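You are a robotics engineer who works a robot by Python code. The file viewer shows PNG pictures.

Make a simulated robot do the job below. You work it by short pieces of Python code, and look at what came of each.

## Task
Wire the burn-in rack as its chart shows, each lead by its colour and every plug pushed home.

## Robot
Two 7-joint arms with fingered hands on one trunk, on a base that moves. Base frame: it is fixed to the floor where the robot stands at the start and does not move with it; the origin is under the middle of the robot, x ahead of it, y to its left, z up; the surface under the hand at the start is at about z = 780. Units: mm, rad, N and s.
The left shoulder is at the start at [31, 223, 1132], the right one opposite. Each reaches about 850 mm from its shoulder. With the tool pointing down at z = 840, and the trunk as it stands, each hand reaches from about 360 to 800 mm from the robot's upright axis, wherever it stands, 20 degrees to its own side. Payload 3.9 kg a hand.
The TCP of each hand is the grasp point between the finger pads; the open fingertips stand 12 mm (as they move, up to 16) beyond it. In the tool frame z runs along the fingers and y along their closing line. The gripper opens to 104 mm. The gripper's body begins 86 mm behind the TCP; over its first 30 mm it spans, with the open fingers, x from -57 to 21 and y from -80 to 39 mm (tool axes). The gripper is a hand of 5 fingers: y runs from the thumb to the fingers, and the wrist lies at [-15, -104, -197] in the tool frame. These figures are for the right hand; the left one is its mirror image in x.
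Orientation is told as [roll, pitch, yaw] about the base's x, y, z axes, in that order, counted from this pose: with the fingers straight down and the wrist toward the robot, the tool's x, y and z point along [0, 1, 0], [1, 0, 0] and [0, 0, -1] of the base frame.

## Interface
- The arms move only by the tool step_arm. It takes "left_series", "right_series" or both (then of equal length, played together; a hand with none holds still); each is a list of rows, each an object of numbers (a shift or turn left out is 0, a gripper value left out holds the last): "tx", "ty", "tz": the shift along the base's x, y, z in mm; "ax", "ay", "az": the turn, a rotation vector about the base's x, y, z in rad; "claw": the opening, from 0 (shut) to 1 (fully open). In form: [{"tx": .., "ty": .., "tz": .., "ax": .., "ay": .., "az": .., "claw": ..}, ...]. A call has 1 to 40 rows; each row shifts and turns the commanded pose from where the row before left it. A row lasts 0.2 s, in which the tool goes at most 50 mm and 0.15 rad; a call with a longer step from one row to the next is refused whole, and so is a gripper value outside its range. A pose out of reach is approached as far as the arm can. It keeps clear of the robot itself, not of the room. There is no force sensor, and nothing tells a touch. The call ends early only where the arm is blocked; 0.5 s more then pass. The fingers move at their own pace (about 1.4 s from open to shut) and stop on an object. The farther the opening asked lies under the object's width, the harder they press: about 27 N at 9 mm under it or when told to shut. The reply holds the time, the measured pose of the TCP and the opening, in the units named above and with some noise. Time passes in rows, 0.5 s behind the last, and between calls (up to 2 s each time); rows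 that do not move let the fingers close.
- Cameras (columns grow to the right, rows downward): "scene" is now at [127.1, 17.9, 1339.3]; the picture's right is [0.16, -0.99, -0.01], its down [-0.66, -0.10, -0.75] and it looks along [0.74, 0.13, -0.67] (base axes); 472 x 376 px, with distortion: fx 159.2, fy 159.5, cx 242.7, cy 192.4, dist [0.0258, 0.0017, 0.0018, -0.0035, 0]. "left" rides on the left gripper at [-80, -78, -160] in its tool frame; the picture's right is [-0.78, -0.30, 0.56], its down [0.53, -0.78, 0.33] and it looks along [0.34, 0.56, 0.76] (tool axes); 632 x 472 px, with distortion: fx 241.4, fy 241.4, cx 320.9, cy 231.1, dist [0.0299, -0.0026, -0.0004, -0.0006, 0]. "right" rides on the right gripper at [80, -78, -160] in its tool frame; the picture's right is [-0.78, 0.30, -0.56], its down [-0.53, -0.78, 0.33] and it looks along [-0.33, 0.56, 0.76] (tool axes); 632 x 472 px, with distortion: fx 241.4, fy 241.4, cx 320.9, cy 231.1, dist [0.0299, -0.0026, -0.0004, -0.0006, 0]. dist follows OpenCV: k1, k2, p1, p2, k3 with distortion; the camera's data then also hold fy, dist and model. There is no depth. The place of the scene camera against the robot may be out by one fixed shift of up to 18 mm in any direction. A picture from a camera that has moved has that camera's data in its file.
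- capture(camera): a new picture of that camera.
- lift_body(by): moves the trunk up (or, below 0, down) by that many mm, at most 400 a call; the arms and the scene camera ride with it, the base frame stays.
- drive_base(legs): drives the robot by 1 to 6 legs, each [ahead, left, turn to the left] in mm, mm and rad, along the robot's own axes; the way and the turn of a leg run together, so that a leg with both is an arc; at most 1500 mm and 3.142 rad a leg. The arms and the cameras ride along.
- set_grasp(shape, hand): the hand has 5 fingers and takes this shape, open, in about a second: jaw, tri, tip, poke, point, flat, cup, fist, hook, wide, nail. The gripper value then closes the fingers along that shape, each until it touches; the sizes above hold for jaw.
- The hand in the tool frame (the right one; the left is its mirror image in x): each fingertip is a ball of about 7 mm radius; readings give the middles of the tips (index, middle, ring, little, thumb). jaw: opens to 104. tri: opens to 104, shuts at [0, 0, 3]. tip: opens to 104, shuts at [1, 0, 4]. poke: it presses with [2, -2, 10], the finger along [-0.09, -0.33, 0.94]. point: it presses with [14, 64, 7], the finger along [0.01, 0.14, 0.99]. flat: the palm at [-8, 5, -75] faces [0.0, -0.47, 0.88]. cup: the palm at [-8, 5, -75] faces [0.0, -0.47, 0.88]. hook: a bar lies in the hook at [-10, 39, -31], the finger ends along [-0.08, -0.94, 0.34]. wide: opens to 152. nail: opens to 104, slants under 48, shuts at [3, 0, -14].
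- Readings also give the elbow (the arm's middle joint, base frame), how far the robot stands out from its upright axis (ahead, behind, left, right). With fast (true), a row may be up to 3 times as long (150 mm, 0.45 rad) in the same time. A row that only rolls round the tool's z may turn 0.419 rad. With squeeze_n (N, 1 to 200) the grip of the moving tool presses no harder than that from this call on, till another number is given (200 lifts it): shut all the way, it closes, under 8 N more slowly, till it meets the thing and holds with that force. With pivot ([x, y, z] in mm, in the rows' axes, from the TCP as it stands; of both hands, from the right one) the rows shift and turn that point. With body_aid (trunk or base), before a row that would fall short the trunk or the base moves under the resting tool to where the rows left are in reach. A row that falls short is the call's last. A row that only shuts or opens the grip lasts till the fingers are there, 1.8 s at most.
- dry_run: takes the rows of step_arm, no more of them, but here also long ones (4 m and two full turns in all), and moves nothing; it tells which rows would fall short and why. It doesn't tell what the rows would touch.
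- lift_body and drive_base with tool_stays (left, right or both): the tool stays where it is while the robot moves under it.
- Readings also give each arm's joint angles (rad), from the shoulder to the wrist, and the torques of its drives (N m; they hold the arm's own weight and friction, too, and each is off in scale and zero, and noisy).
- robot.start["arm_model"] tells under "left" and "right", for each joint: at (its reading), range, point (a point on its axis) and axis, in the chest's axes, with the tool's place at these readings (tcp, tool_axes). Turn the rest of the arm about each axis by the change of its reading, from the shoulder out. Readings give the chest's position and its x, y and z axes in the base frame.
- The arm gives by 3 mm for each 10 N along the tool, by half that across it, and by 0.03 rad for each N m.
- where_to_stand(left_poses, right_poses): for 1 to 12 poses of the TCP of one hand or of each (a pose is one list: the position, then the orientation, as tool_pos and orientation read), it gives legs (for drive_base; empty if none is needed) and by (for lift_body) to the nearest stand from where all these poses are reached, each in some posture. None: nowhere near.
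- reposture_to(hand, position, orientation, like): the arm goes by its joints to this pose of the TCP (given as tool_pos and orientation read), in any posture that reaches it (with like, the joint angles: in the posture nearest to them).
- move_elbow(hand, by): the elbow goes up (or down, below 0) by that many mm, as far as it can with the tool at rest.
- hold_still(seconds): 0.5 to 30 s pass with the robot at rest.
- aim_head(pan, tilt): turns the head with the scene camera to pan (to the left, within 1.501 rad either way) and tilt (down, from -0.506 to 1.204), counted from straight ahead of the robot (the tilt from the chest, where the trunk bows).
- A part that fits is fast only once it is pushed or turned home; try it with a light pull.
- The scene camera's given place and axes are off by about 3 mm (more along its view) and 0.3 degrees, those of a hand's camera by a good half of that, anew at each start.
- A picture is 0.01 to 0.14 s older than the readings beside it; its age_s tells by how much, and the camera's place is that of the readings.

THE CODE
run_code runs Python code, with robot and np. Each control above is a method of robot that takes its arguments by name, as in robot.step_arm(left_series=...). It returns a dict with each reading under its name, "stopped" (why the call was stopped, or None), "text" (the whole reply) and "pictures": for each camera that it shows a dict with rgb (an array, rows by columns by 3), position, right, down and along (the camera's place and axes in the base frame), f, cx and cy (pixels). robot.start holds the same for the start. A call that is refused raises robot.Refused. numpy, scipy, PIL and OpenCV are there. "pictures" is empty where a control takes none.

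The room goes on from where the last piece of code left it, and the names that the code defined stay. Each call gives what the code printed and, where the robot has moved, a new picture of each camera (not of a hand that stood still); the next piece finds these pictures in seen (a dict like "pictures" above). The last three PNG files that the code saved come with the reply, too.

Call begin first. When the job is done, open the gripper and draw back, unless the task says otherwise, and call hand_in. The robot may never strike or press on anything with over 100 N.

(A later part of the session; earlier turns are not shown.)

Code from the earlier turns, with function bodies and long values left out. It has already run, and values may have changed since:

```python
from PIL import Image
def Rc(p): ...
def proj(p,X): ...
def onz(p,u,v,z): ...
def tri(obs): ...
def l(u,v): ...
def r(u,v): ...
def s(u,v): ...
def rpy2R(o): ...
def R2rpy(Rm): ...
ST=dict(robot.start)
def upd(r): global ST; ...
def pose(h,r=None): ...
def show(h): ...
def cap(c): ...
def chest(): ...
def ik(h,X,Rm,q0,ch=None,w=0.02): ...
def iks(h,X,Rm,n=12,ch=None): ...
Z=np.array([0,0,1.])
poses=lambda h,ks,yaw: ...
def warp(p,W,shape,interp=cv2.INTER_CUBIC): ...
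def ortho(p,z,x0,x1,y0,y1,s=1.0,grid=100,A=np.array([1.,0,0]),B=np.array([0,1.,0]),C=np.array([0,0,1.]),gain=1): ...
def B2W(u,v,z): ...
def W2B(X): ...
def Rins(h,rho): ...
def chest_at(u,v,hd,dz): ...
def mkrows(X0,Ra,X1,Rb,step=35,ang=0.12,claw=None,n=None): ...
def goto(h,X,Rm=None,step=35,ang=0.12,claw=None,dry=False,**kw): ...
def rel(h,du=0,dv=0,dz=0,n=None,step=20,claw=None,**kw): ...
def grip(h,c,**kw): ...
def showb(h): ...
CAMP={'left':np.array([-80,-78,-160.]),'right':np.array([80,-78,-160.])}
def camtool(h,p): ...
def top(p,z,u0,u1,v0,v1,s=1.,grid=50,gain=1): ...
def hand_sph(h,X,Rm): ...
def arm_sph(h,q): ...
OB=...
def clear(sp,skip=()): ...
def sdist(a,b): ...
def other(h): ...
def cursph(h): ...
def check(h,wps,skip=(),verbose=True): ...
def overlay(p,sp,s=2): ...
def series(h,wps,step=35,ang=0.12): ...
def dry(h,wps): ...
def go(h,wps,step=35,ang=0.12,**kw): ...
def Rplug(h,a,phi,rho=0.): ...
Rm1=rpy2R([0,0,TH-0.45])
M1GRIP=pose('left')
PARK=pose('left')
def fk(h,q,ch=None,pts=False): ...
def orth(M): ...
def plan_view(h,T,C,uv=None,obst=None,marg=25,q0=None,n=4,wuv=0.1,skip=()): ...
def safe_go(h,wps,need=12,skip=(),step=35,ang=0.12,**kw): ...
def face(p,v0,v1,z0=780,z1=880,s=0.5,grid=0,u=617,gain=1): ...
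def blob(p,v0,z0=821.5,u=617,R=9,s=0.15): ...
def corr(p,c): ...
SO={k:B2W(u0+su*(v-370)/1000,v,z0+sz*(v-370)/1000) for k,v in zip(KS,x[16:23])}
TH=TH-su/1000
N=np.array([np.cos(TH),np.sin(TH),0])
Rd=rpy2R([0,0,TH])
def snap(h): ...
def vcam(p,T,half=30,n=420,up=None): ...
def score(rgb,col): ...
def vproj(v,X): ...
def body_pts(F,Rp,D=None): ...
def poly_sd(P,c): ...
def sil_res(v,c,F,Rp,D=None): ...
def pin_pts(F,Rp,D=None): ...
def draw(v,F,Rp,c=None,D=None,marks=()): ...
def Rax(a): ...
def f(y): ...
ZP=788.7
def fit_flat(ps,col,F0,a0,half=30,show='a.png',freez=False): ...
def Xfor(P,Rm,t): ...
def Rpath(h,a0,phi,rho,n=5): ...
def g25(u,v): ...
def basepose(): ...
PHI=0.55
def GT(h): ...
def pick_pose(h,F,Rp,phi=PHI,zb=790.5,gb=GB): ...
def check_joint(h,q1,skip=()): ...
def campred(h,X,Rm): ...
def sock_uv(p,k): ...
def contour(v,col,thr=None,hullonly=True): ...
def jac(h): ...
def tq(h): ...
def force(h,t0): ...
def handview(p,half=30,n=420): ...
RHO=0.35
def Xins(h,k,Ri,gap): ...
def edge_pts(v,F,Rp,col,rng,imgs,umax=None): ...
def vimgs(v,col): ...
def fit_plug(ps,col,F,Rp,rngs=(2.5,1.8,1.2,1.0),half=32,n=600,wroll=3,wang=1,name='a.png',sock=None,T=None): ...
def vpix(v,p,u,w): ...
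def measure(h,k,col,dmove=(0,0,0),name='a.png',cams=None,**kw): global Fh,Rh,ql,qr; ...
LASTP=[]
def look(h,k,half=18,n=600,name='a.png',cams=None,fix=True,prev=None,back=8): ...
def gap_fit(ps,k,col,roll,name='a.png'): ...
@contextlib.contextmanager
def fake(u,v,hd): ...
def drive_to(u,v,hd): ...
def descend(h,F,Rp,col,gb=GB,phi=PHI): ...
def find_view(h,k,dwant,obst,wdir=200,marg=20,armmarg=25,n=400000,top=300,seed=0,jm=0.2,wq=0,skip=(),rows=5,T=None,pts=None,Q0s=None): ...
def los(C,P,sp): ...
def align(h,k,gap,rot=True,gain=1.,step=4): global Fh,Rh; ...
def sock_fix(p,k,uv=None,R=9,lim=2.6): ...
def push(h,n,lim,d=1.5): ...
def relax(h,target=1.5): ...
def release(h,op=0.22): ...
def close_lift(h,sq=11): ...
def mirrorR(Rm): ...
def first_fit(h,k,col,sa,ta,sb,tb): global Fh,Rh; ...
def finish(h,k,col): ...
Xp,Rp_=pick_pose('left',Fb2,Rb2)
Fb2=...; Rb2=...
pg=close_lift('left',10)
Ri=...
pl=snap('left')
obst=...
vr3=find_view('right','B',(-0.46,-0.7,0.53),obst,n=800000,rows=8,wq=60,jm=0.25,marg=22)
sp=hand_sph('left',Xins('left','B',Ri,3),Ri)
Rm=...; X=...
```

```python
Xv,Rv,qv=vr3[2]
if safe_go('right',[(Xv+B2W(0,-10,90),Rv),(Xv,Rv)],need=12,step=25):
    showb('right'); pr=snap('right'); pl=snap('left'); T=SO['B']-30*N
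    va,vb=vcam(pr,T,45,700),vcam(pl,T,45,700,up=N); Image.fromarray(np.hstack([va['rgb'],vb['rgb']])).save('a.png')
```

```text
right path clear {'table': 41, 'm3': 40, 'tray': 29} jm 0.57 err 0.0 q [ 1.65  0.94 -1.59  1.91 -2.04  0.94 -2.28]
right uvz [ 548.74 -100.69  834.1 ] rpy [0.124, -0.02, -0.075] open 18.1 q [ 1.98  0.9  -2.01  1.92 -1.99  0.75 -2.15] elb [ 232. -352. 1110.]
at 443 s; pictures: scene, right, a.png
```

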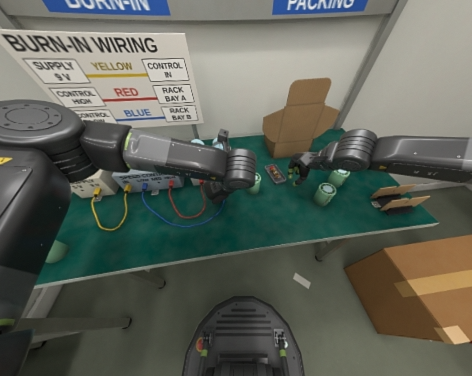

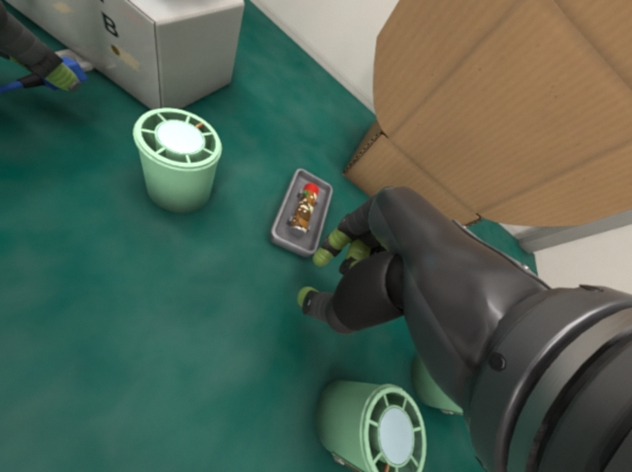

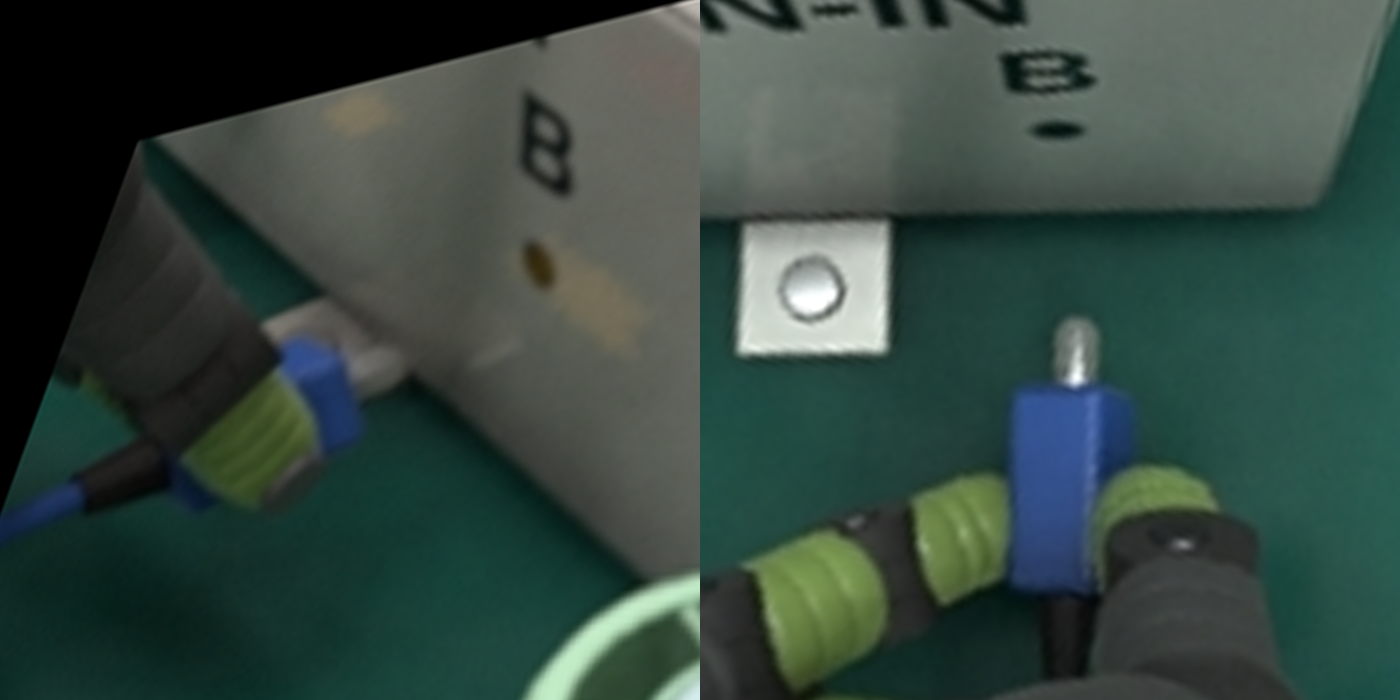

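```python
first_fit('left','B','blue',(540,265),(402,362),(357,130),(377,318))
```

```text
[-24.54  -2.49  -4.1 ] [0.18 0.18]
tip-socket u,v,z [-25.11  -2.47  -3.7 ] front [-34.6   -2.12  -3.72] yaw,pitch,roll deg [ -2.1   0.2 -23.3] n [[27, 31], [52, 39]] fix [1.2, 1.0]
at 443 s; pictures: a.png
```

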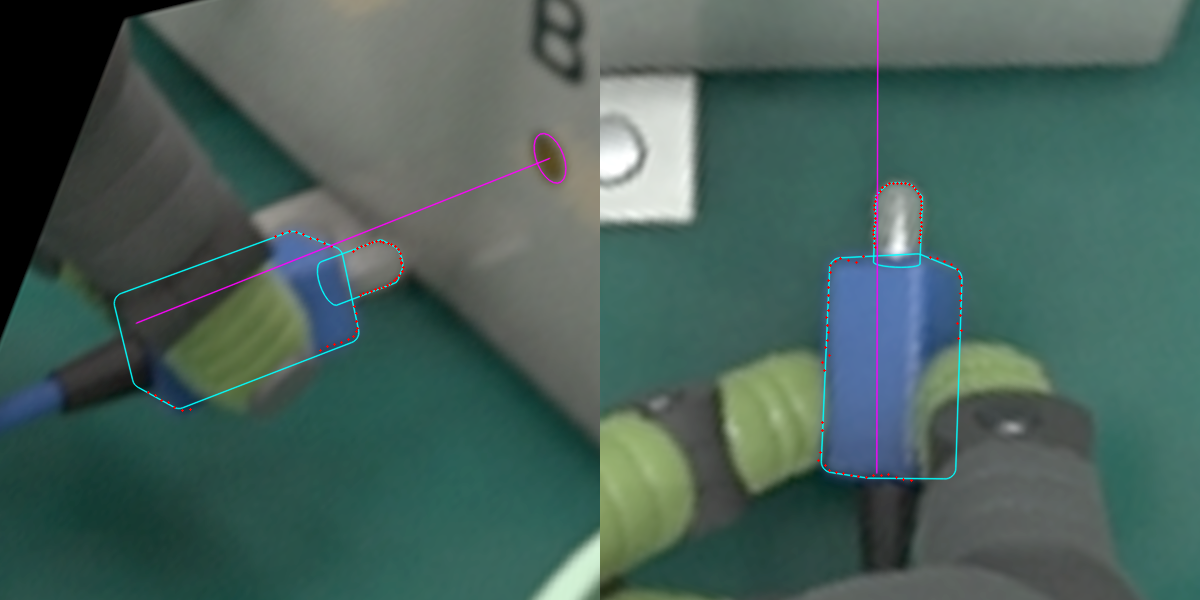

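```python
X,Rm=pose('left'); check('left',[(X+37*N+3*Z,Rm)])
align('left','B',10)
e=measure('left','B','blue',wang=1,rngs=(1.5,1.0,0.9,0.8),name='c.png')
if np.abs(e[1:]).max()<2:
    align('left','B',3,rot=False,step=3,gain=0.7)
    e=measure('left','B','blue',wang=2,rngs=(1.2,0.9,0.8))
    look('left','B',name='b.png');
```

```text
left path clear {'table': 26, 'rack': 8, 'fans': 38, 'm2': 40, 'rplug2': 17} jm 0.48 err 0.0 q [ 1.94  0.26 -2.01  1.71 -1.85  1.53  0.32]
moved [15.09  1.51  3.77] turn [-0.   0.2  2.1]
tip-socket u,v,z [-10.28   0.26  -0.9 ] front [-19.77   0.16  -0.99] yaw,pitch,roll deg [  0.6   0.5 -23.3] n [[25, 28], [52, 38]] fix [1.1, 0.6]
moved [ 7.28 -0.26  0.9 ] turn [0. 0. 0.]
tip-socket u,v,z [-2.89 -0.6   0.28] front [-12.39  -0.7    0.24] yaw,pitch,roll deg [  0.6   0.2 -19.4] n [[22, 25], [47, 35]] fix [1.1, 1.3]
at 445 s; pictures: scene, left, c.png, a.png, b.png
```

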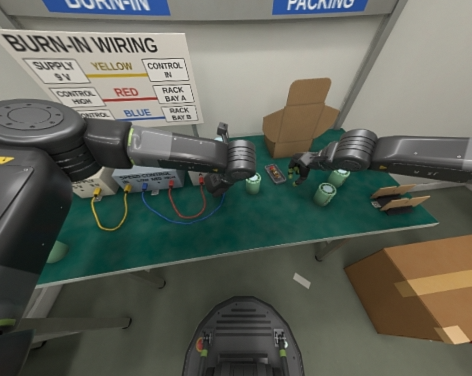

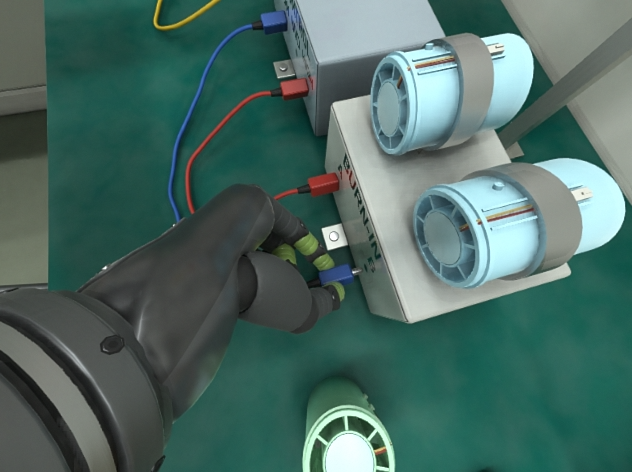

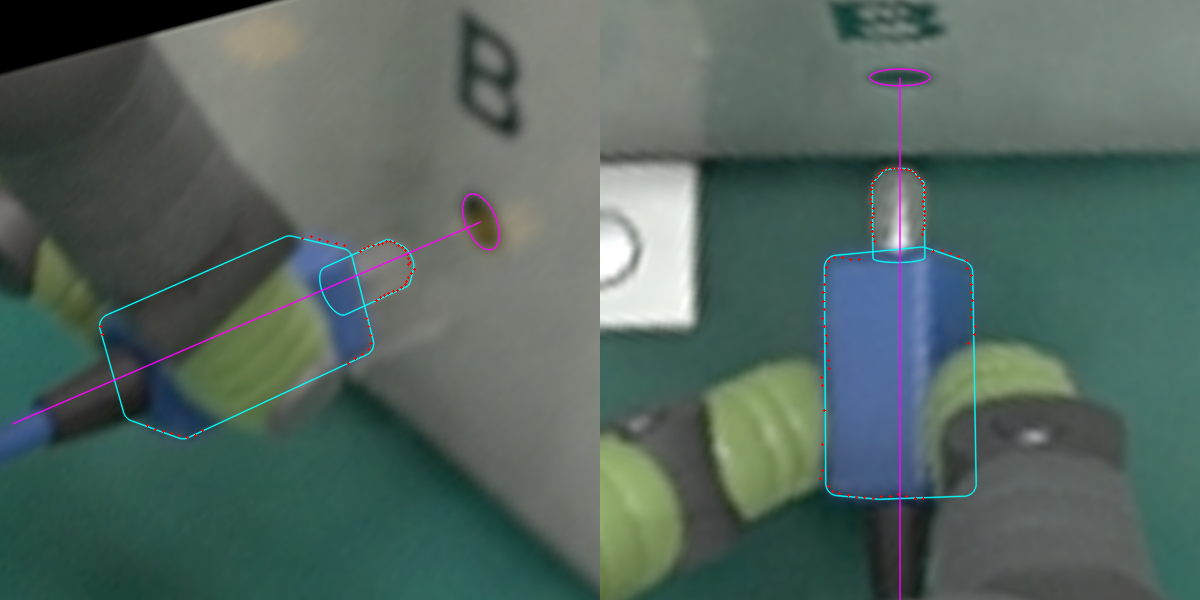

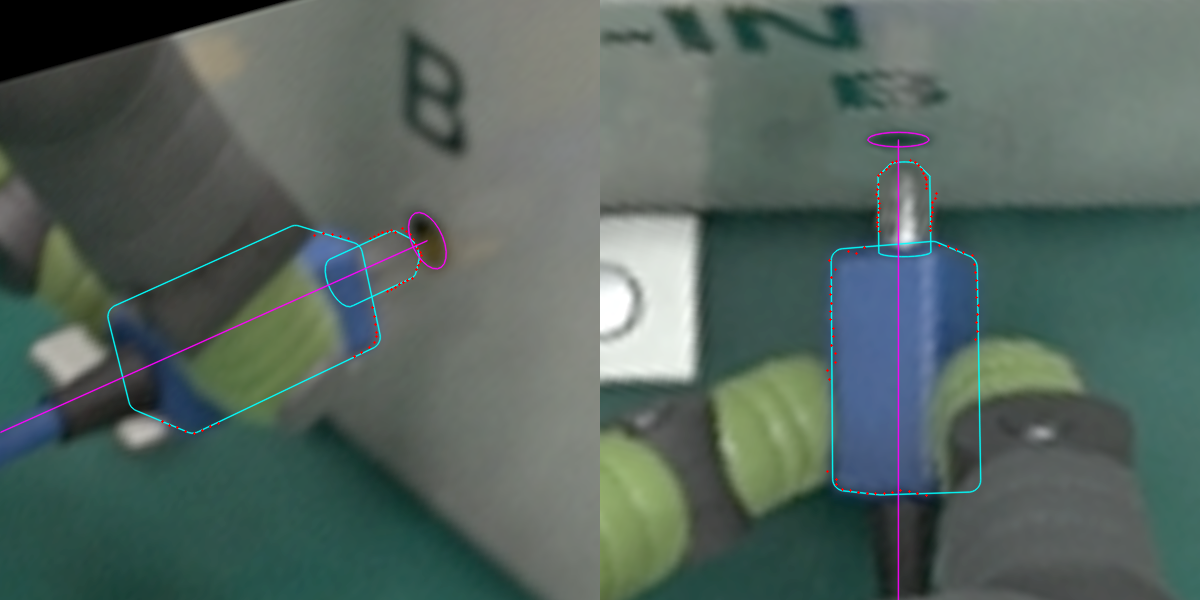

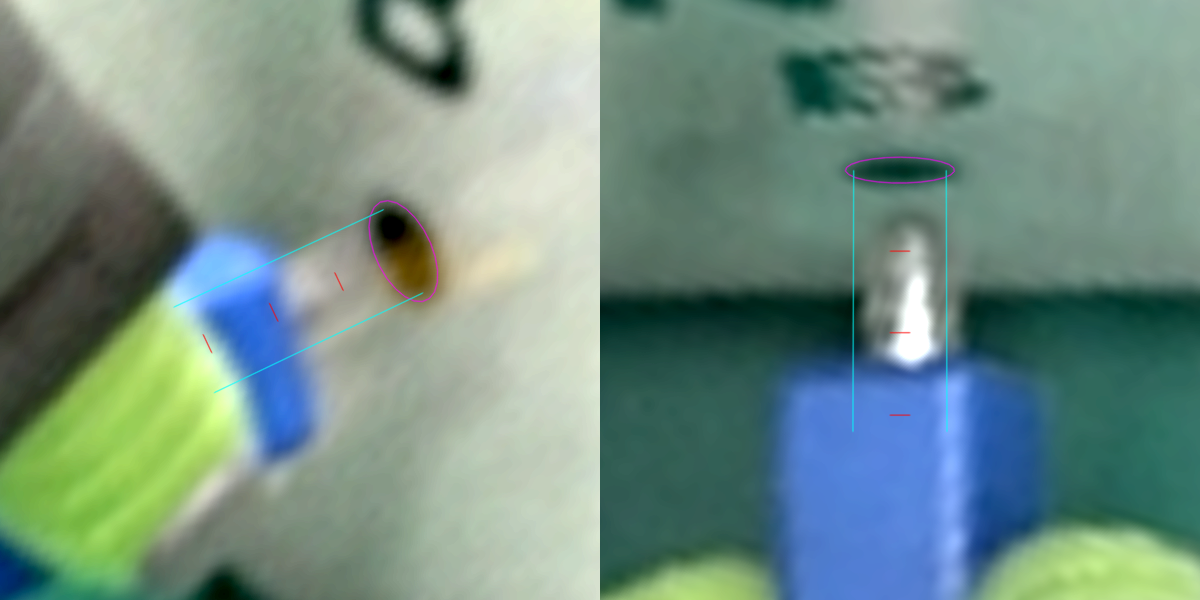

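```python
PREV=list(LASTP); t0=tq('left'); X0=pose('left')[0]
rel('left',1.0,0.4,0,n=1); push('left',5,6)
look('left','B',half=24,prev=PREV,fix=False,back=12);
```

```text
[2.08 2.19 1.1 ] [ 0.34  0.25 -0.15] 10.5 [-1.3, 10.4, 4.0] [-1.3, -12.5, 2.8]
[5.3  1.04 0.1 ] [ 1.07 -0.37 -0.12] 10.6 [-1.3, 10.4, 4.0] [-0.4, -12.7, 2.4]
[ 5.47  1.69 -1.  ] [ 2.3  -0.14  0.12] 10.6 [-1.3, 10.4, 4.0] [0.0, -12.2, 1.5]
[7.7  0.84 0.3 ] [ 3.5  -0.13 -0.26] 8.4 [-1.3, 10.4, 4.0] [0.3, -12.5, 3.2]
[ 7.74  0.65 -0.1 ] [ 4.55 -0.49 -0.3 ] 8.3 [-1.3, 10.4, 4.0] [0.3, -12.5, 3.2]
at 448 s; pictures: scene, left, a.png
```

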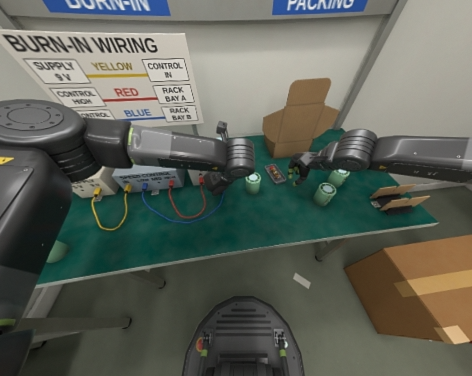

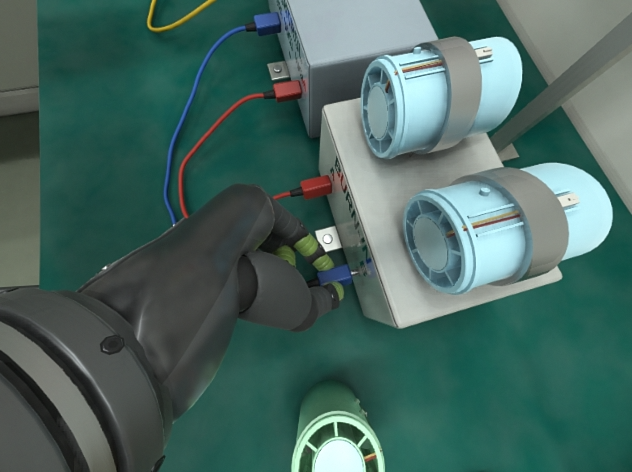

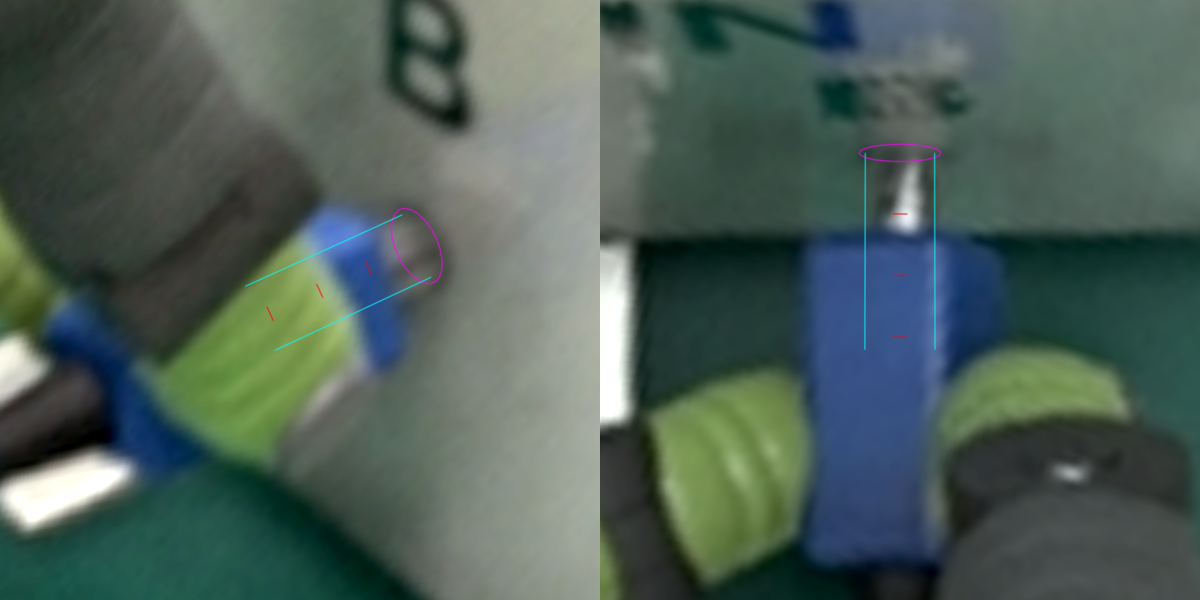

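```python
push('left',2,7)
upd(robot.step_arm(left_series=[{'claw':0.0},{},{}],squeeze_n=14)); print(force('left',t0),ST['left_opening'],ST['left_fingertips'][0],ST['left_fingertips'][4])
ims=[]
for j in range(3):
    done=push('left',3,14); ims.append(look('left','B',half=24,n=500,prev=PREV,fix=False,back=14,name=None))
    if done: break
Image.fromarray(np.vstack(ims)).save('a.png')
```

```text
[ 7.77  0.96 -0.2 ] [ 5.47 -0.56 -0.36] 8.3 [-1.3, 10.4, 4.0] [0.3, -12.5, 3.2]
[9.56 2.17 0.7 ] [ 7.67 -0.16 -0.05] 8.3 [-1.3, 10.4, 4.0] [0.3, -12.5, 3.2]
[ 7.01 -0.    0.23] 8.3 [-1.3, 10.4, 4.0] [-0.1, -11.7, 3.4]
[10.01  1.96 -0.2 ] [ 8.91 -1.28 -0.69] 8.3 [-1.3, 10.4, 4.0] [-0.1, -11.7, 3.4]
[9.69 2.5  1.2 ] [10.4  -0.67 -0.18] 8.3 [-1.3, 10.4, 4.0] [0.6, -11.4, 3.3]
[14.27  0.73 -1.  ] [ 7.88 -0.75  0.38] 8.3 [-1.3, 10.4, 4.0] [0.6, -11.4, 3.3]
[14.15  1.73  1.7 ] [8.38 0.88 0.44] 8.5 [-1.3, 10.4, 4.0] [0.0, -10.6, 2.3]
[14.69  1.64  1.2 ] [11.11 -0.34 -1.62] 9.1 [-1.3, 10.4, 4.0] [0.0, -10.6, 2.3]
[15.38  1.28  1.6 ] [13.68 -0.6  -0.54] 9.1 [-1.3, 10.4, 4.0] [1.3, -11.1, 2.2]
[16.98  1.93 -0.3 ] [14.85  1.04 -1.51] 9.2 [-1.3, 10.4, 4.0] [1.3, -11.1, 2.2]
at 454 s; pictures: scene, left, a.png
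```

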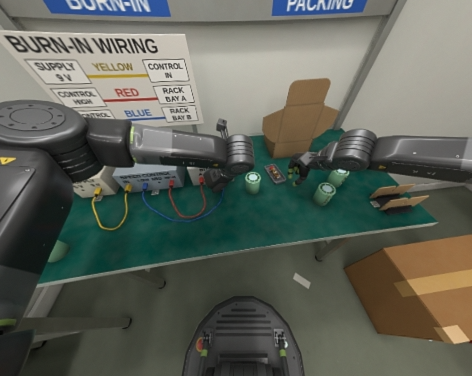

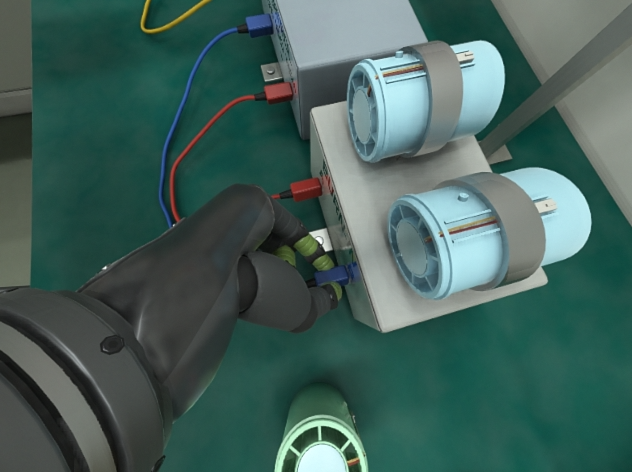

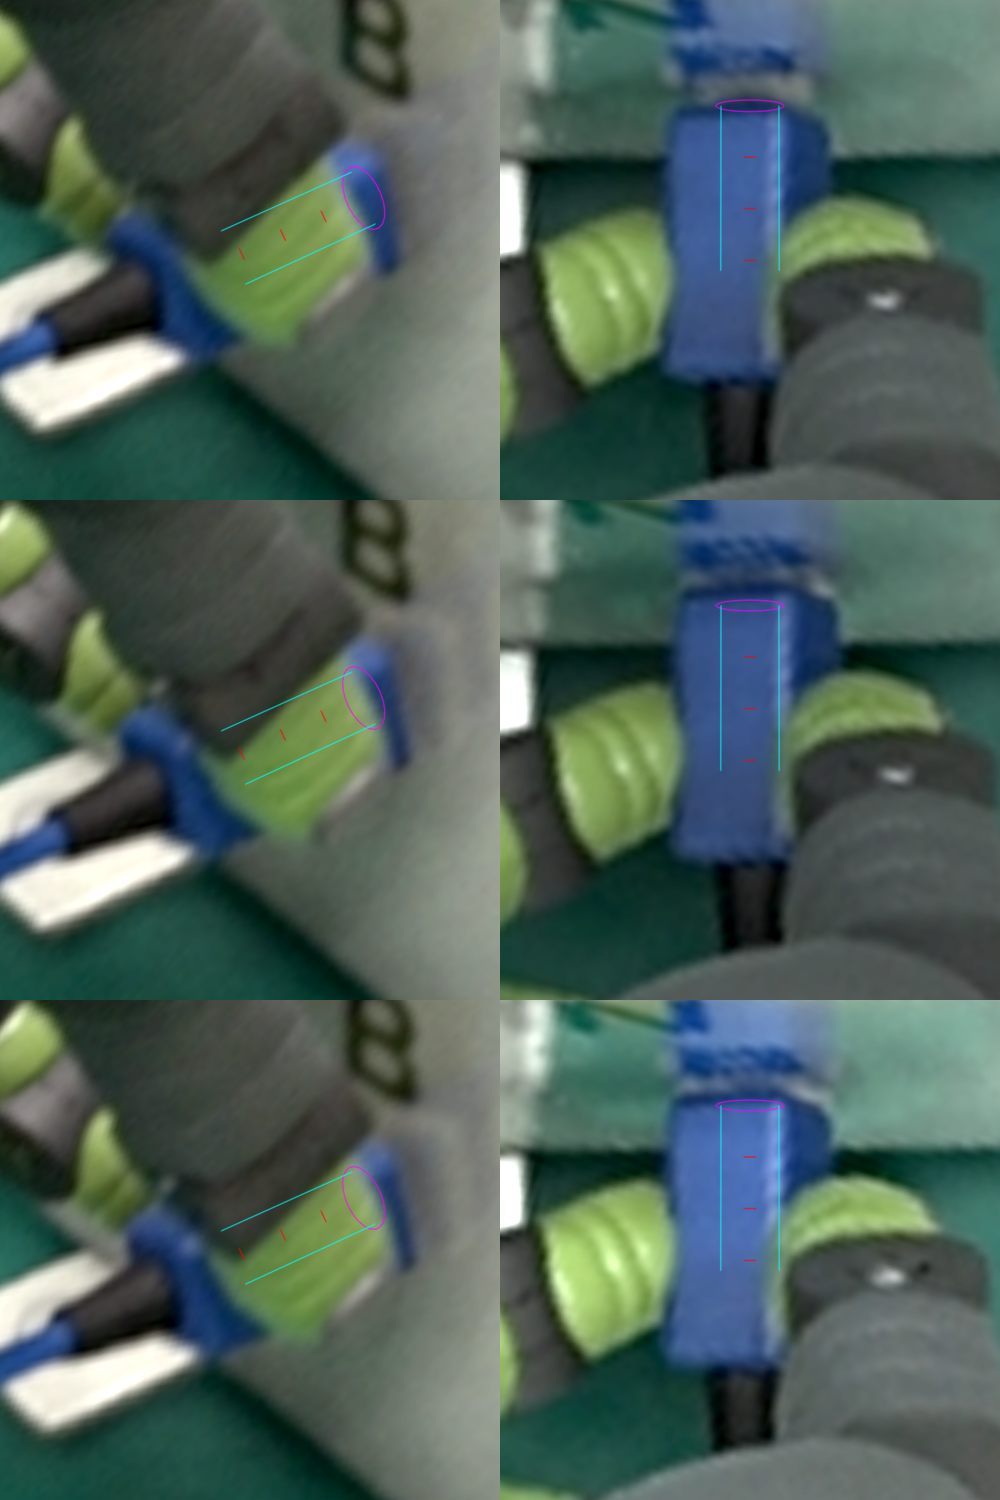

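```python
finish('left','B','blue')
```

```text
relaxed [14.12 -0.02  0.2 ] [0.59 3.79 1.97]
pull [14.81  0.13  0.  ] [-1.57  2.96  1.03]
pull [14.47  0.26  0.  ] [-4.47  3.34  1.48]
again [15.87  1.38  0.5 ] [10.43  0.64 -1.37]
relaxed [14.57  1.71  0.1 ] [2.61 3.89 1.26]
left uvz [580.97 154.99 856.4 ] rpy [-0.552, 0.347, 1.397] open 22.5 q [ 1.9   0.33 -1.83  1.8  -1.87  1.73  0.35] elb [ 451.  403. 1112.]
B gap -0.39 roll -18.3 grow -0.04
at 462 s; pictures: scene, left, a.png, b.png
```

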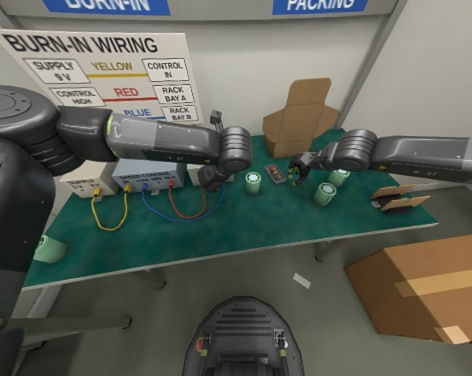

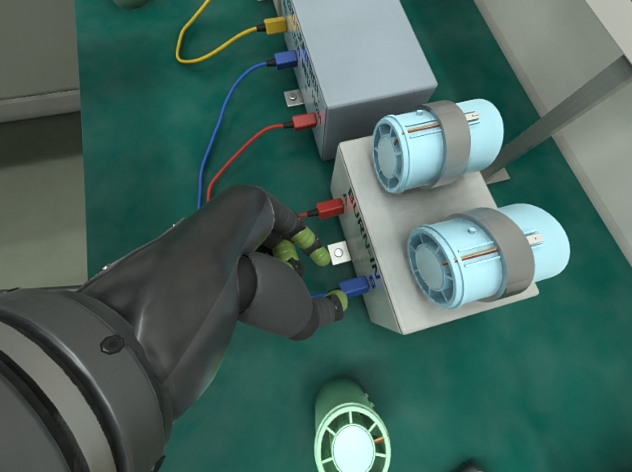

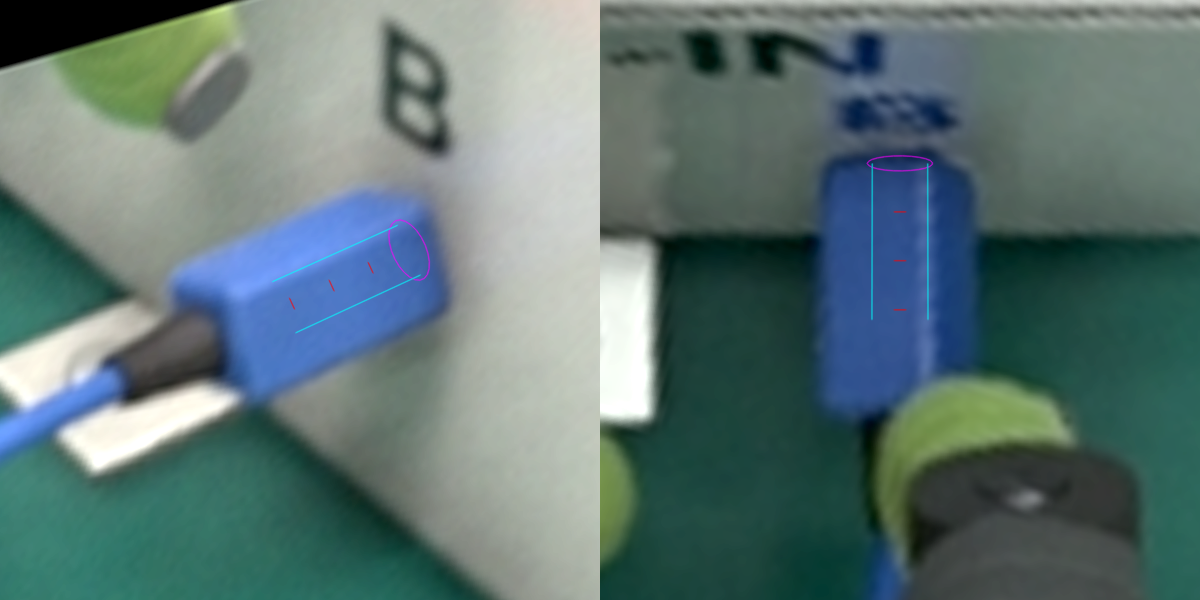

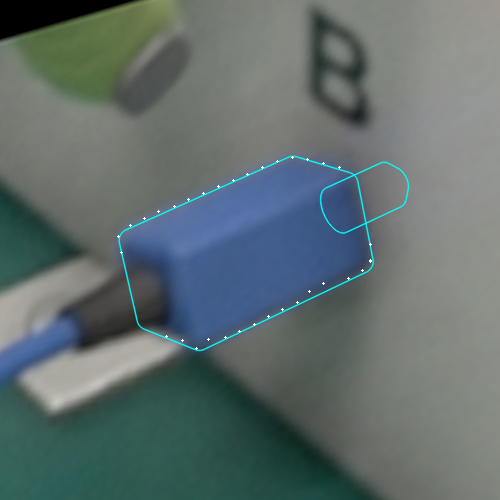

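```python
OB['bplug2']=([560,132,805],[622,150,830])
X,Rm=pose('right'); safe_go('right',[(X+B2W(0,0,90),Rm),(B2W(500,-80,960),rpy2R([0,0,TH-0.15]))])
X,Rm=pose('left'); safe_go('left',[(X+B2W(-40,10,60),Rm),(B2W(530,330,960),rpy2R([0,0,TH-0.1]))])
drive_to(70,262,0.0)
safe_go('left',[(B2W(540,520,930),Rd)]); showb('left'); showb('right')
pl=snap('left'); pr=snap('right')
Image.fromarray(np.vstack([top(pl,786,420,630,260,560,0.3,20),top(pl,810,420,630,260,560,0.3,20)])).save('a.png')
```

```text
right path clear {'m3': 51, 'tray': 53, 'arm': 43} jm 0.41 err 0.0 q [ 2.08  0.84 -1.66  2.11 -1.9   1.42 -1.84]
left path clear {'rack': 51, 'rplug2': 59, 'bplug2': 47, 'arm': 20} jm 0.24 err 0.0 q [ 1.98  1.17 -1.52  2.23 -1.89  1.45 -2.02]
base [ 72.19 257.76   0.  ] -0.0
left path clear {} jm 0.31 err 0.0 q [ 1.87  1.2  -1.5   2.2  -1.95  1.36 -2.11]
left uvz [539.87 520.45 930.2 ] rpy [-0.001, -0.002, -0.21] open 22.5 q [ 2.31  1.17 -2.01  2.21 -1.9   1.2  -2.03] elb [ 247.  773. 1134.]
right uvz [559.8 101.  960.7] rpy [-0.005, 0.001, -0.21] open 18.1 q [ 2.34  0.8  -1.97  2.11 -1.81  1.23 -1.79] elb [ 326. -187. 1199.]
at 472 s; pictures: scene, right, left, a.png
```

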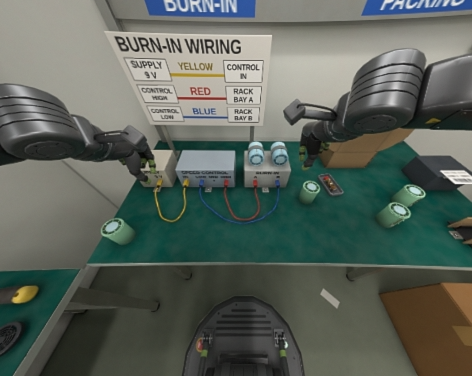

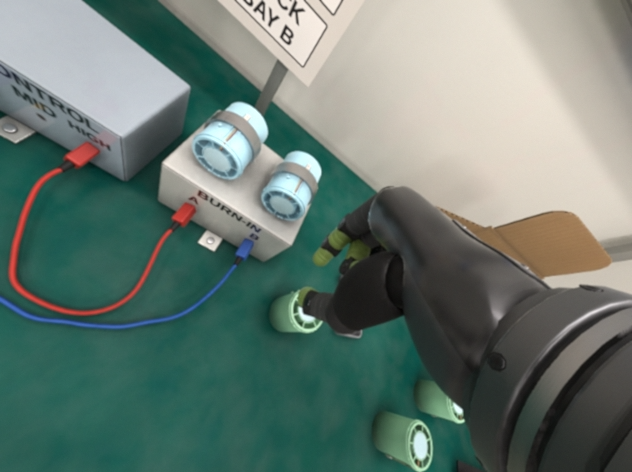

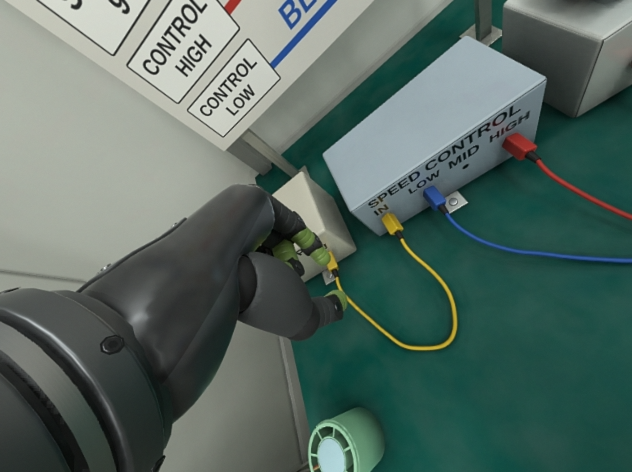

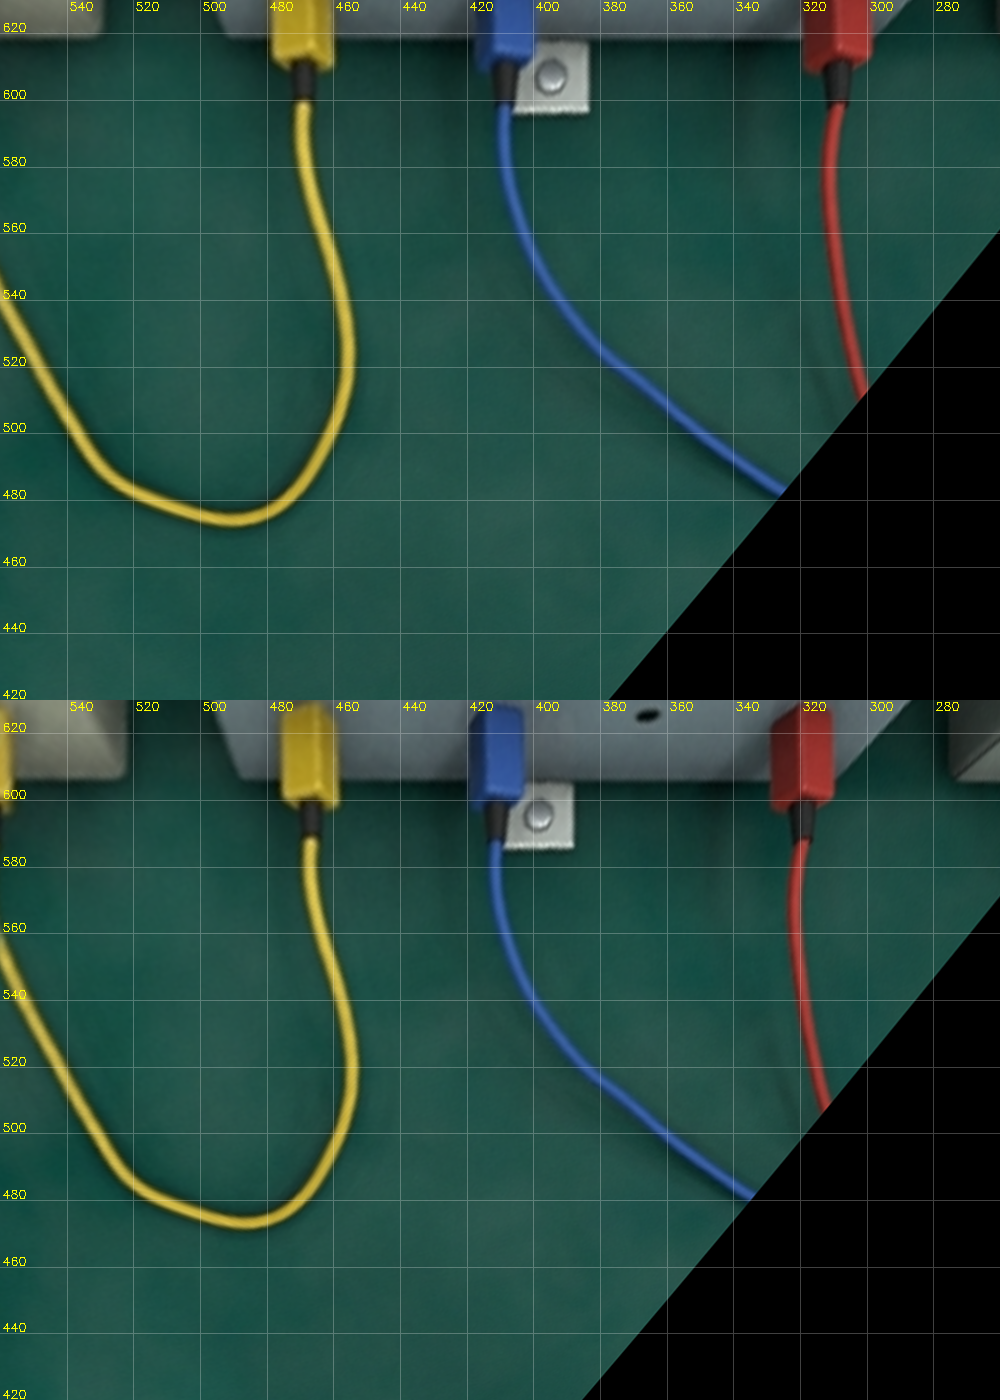

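```python
print(PARK); print(M1GRIP); print(Rm1, R2rpy(Rm1))
print(OB.keys() if isinstance(OB,dict) else OB)
showb('left'); showb('right')
ps=cap('scene'); pl=cap('left')
from PIL import Image
Image.fromarray(ps['rgb']).resize((1416,1128),Image.LANCZOS).save('s.png')
Image.fromarray(pl['rgb']).resize((1264,944),Image.LANCZOS).save('l.png')
```

```text
(array([545.9, 509.1, 832.9]), array([[ 0.62,  0.79,  0.  ],
       [ 0.79, -0.62,  0.  ],
       [ 0.  ,  0.  , -1.  ]]))
(array([610. , 278.7, 832. ]), array([[ 0.63,  0.78,  0.  ],
       [ 0.78, -0.63, -0.  ],
       [ 0.  ,  0.  , -1.  ]]))
[[ 0.62  0.78  0.  ]
 [ 0.78 -0.62  0.  ]
 [ 0.    0.   -1.  ]] [ 0.    0.   -0.67]
dict_keys(['table', 'supply', 'control', 'rack', 'fans', 'chart', 'post1', 'wall', 'm1', 'm2', 'm3', 'm4', 'card', 'ltable', 'lboard', 'yplug1', 'yloop', 'yplug2', 'rplug1', 'bplug1', 'tray', 'rplug2', 'bplug2'])
left uvz [539.87 520.45 930.2 ] rpy [-0.001, -0.002, -0.21] open 22.5 q [ 2.31  1.17 -2.01  2.21 -1.9   1.2  -2.03] elb [ 247.  773. 1134.]
right uvz [559.8 101.  960.7] rpy [-0.005, 0.001, -0.21] open 18.1 q [ 2.34  0.8  -1.97  2.11 -1.81  1.23 -1.79] elb [ 326. -187. 1199.]
at 472 s; pictures: s.png, l.png
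```

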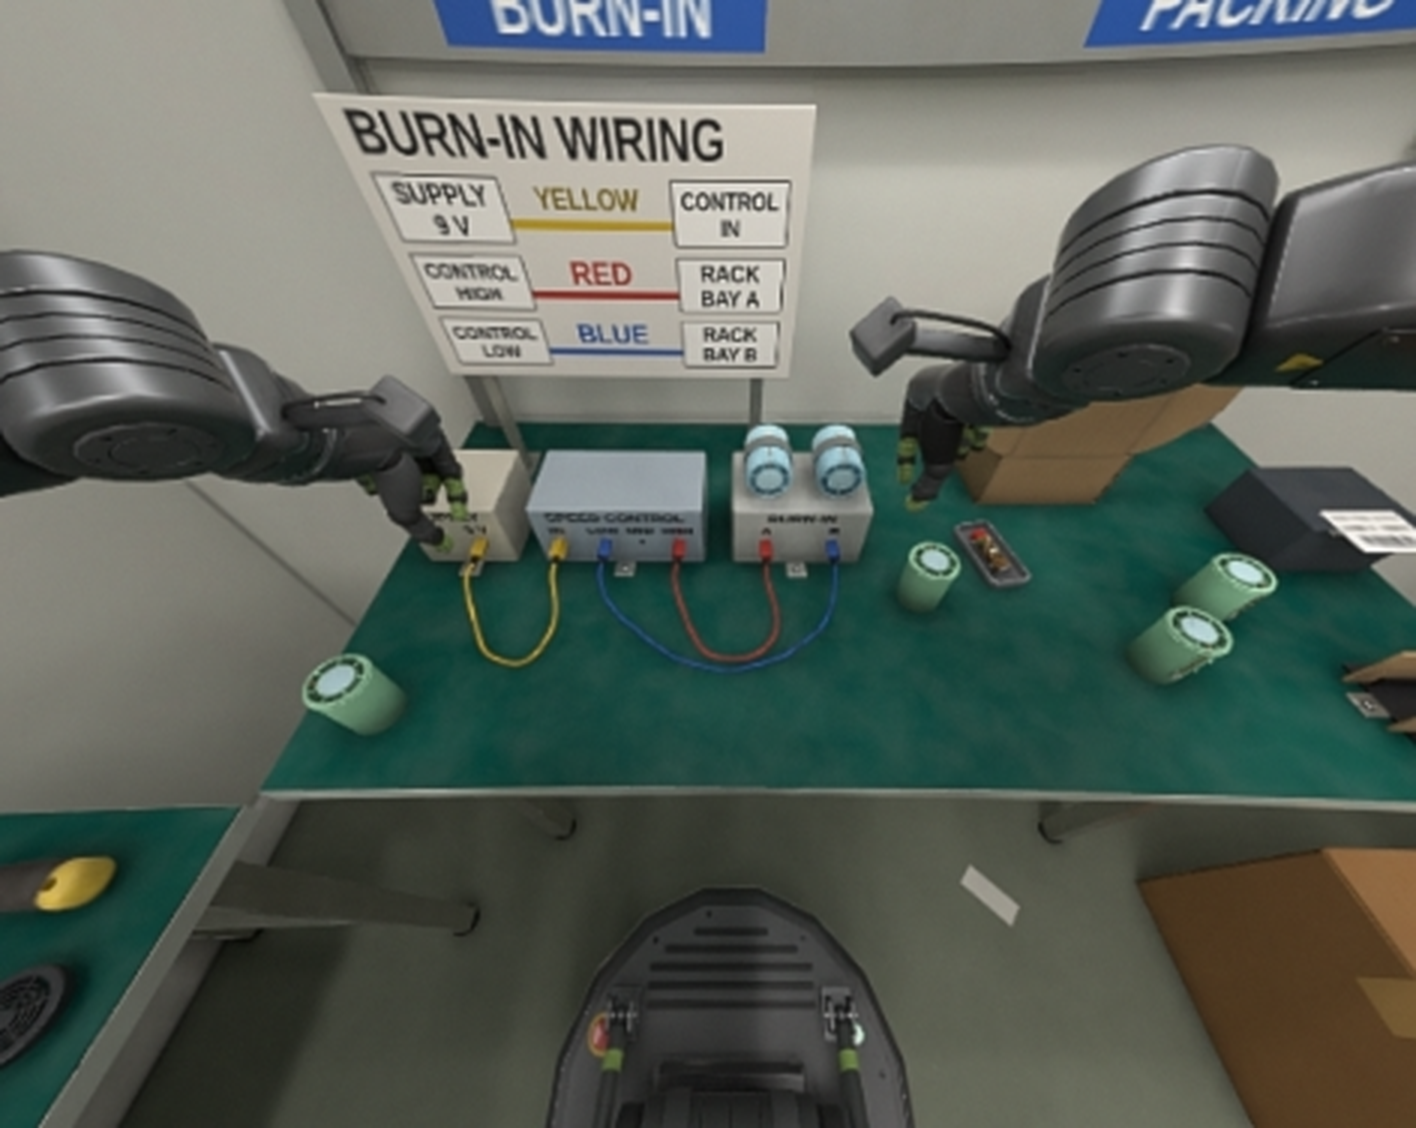

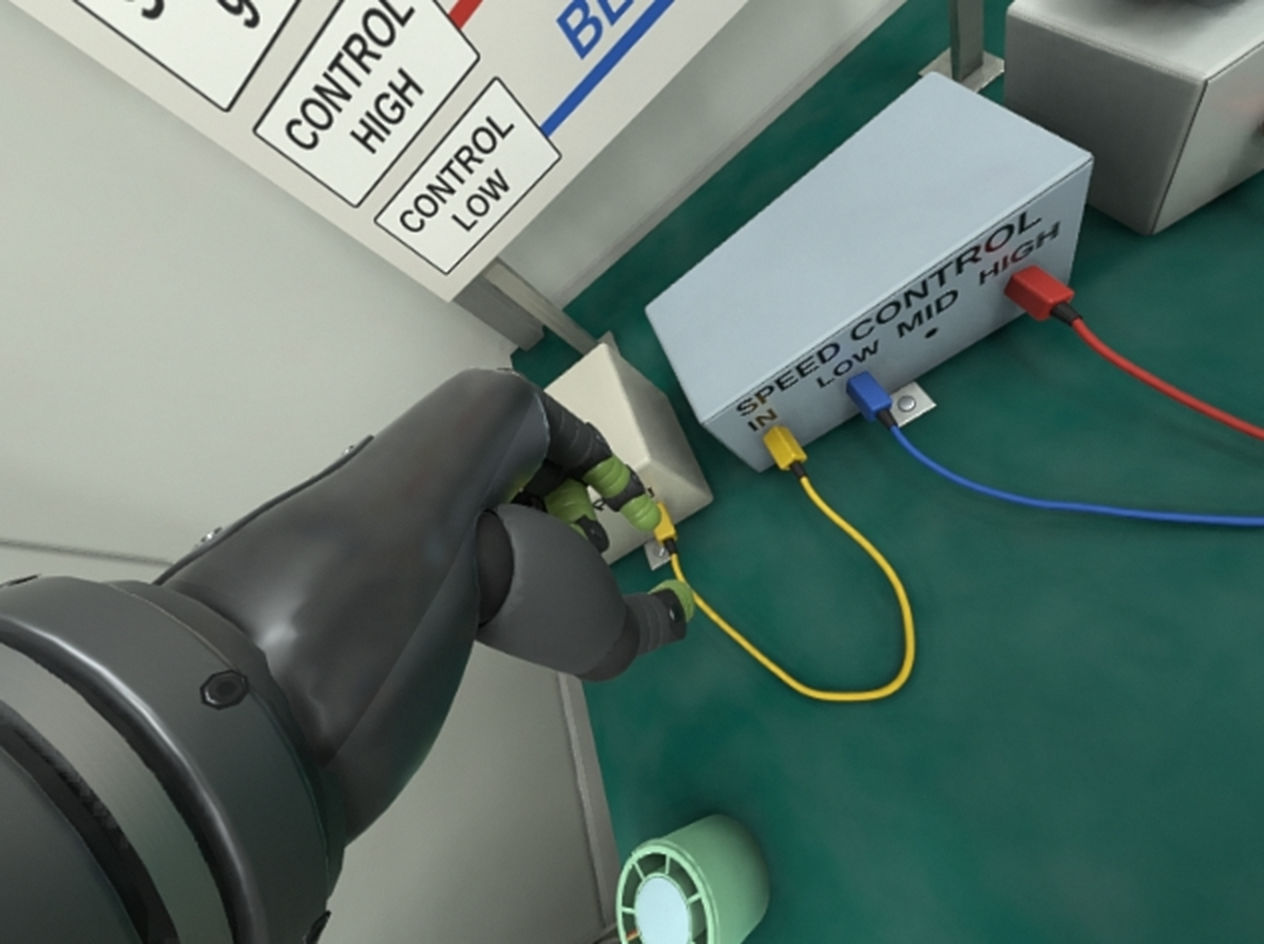

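```python
pl=snap('left')
def sv(a,n):
    (a if isinstance(a,Image.Image) else Image.fromarray(a)).save(n)
sv(top(pl,786,400,650,280,660,3,20),'t1.png')
sv(top(pl,852,370,480,560,670,6,10),'t2.png')
print(W2B(PARK[0]),W2B(M1GRIP[0]))
for k in OB: print(k,OB[k])
```

```text
[426.08 612.9  832.9 ] [537.39 401.23 832.  ]
table ([353.273572508142, np.float64(-904.8255282883547), 740], [923.273572508142, np.float64(671.1744717116453), 782])
supply ([620.273572508142, np.float64(532.1744717116453), 780], [729.273572508142, np.float64(640.1744717116453), 873])
control ([620.273572508142, np.float64(296.17447171164537), 780], [729.273572508142, np.float64(496.17447171164537), 873])
rack ([620.273572508142, np.float64(102.17447171164537), 780], [729.273572508142, np.float64(262.17447171164537), 873])
fans ([635.273572508142, np.float64(110.17447171164537), 870], [708.273572508142, np.float64(253.17447171164537), 930])
chart ([778.273572508142, np.float64(175.17447171164537), 940], [873.273572508142, np.float64(645.1744717116453), 1165])
post1 ([788.273572508142, np.float64(215.17447171164537), 780], [833.273572508142, np.float64(245.17447171164537), 950])
wall ([908.273572508142, np.float64(-904.8255282883547), 700], [1003.273572508142, np.float64(1295.1744717116453), 2000])
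m1 ([397.273572508142, np.float64(588.1744717116453), 780], [448.273572508142, np.float64(639.1744717116453), 853])
m2 ([541, 19, 780], [591, 69, 853])
m3 ([458.273572508142, np.float64(-209.82552828835463), 780], [508.273572508142, np.float64(-159.82552828835463), 853])
m4 ([531.273572508142, np.float64(-299.82552828835463), 780], [581.273572508142, np.float64(-249.82552828835463), 853])
card ([675, -300, 780], [900, -5, 1100])
ltable ([-900, 685, 740], [340, 1300, 860])
lboard ([-900, 1050, 740], [340, 1300, 1100])
yplug1 ([583, 552, 810], [622, 570, 830])
yloop ([430, 455, 780], [585, 580, 815])
yplug2 ([583, 459, 810], [622, 477, 830])
rplug1 ([560, 317, 805], [622, 335, 830])
bplug1 ([560, 405, 805], [622, 423, 830])
tray ([575, -75, 780], [670, -20, 805])
rplug2 ([560, 212, 805], [622, 230, 830])
bplug2 ([560, 132, 805], [622, 150, 830])
at 472 s; pictures: t1.png, t2.png
```

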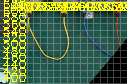

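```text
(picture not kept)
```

```python
sv(top(pl,786,400,650,280,660,0.33,20),'t1.png')
sv(top(pl,852,370,480,560,670,0.16,10),'t2.png')
```

```text
at 472 s; pictures: t1.png, t2.png
```

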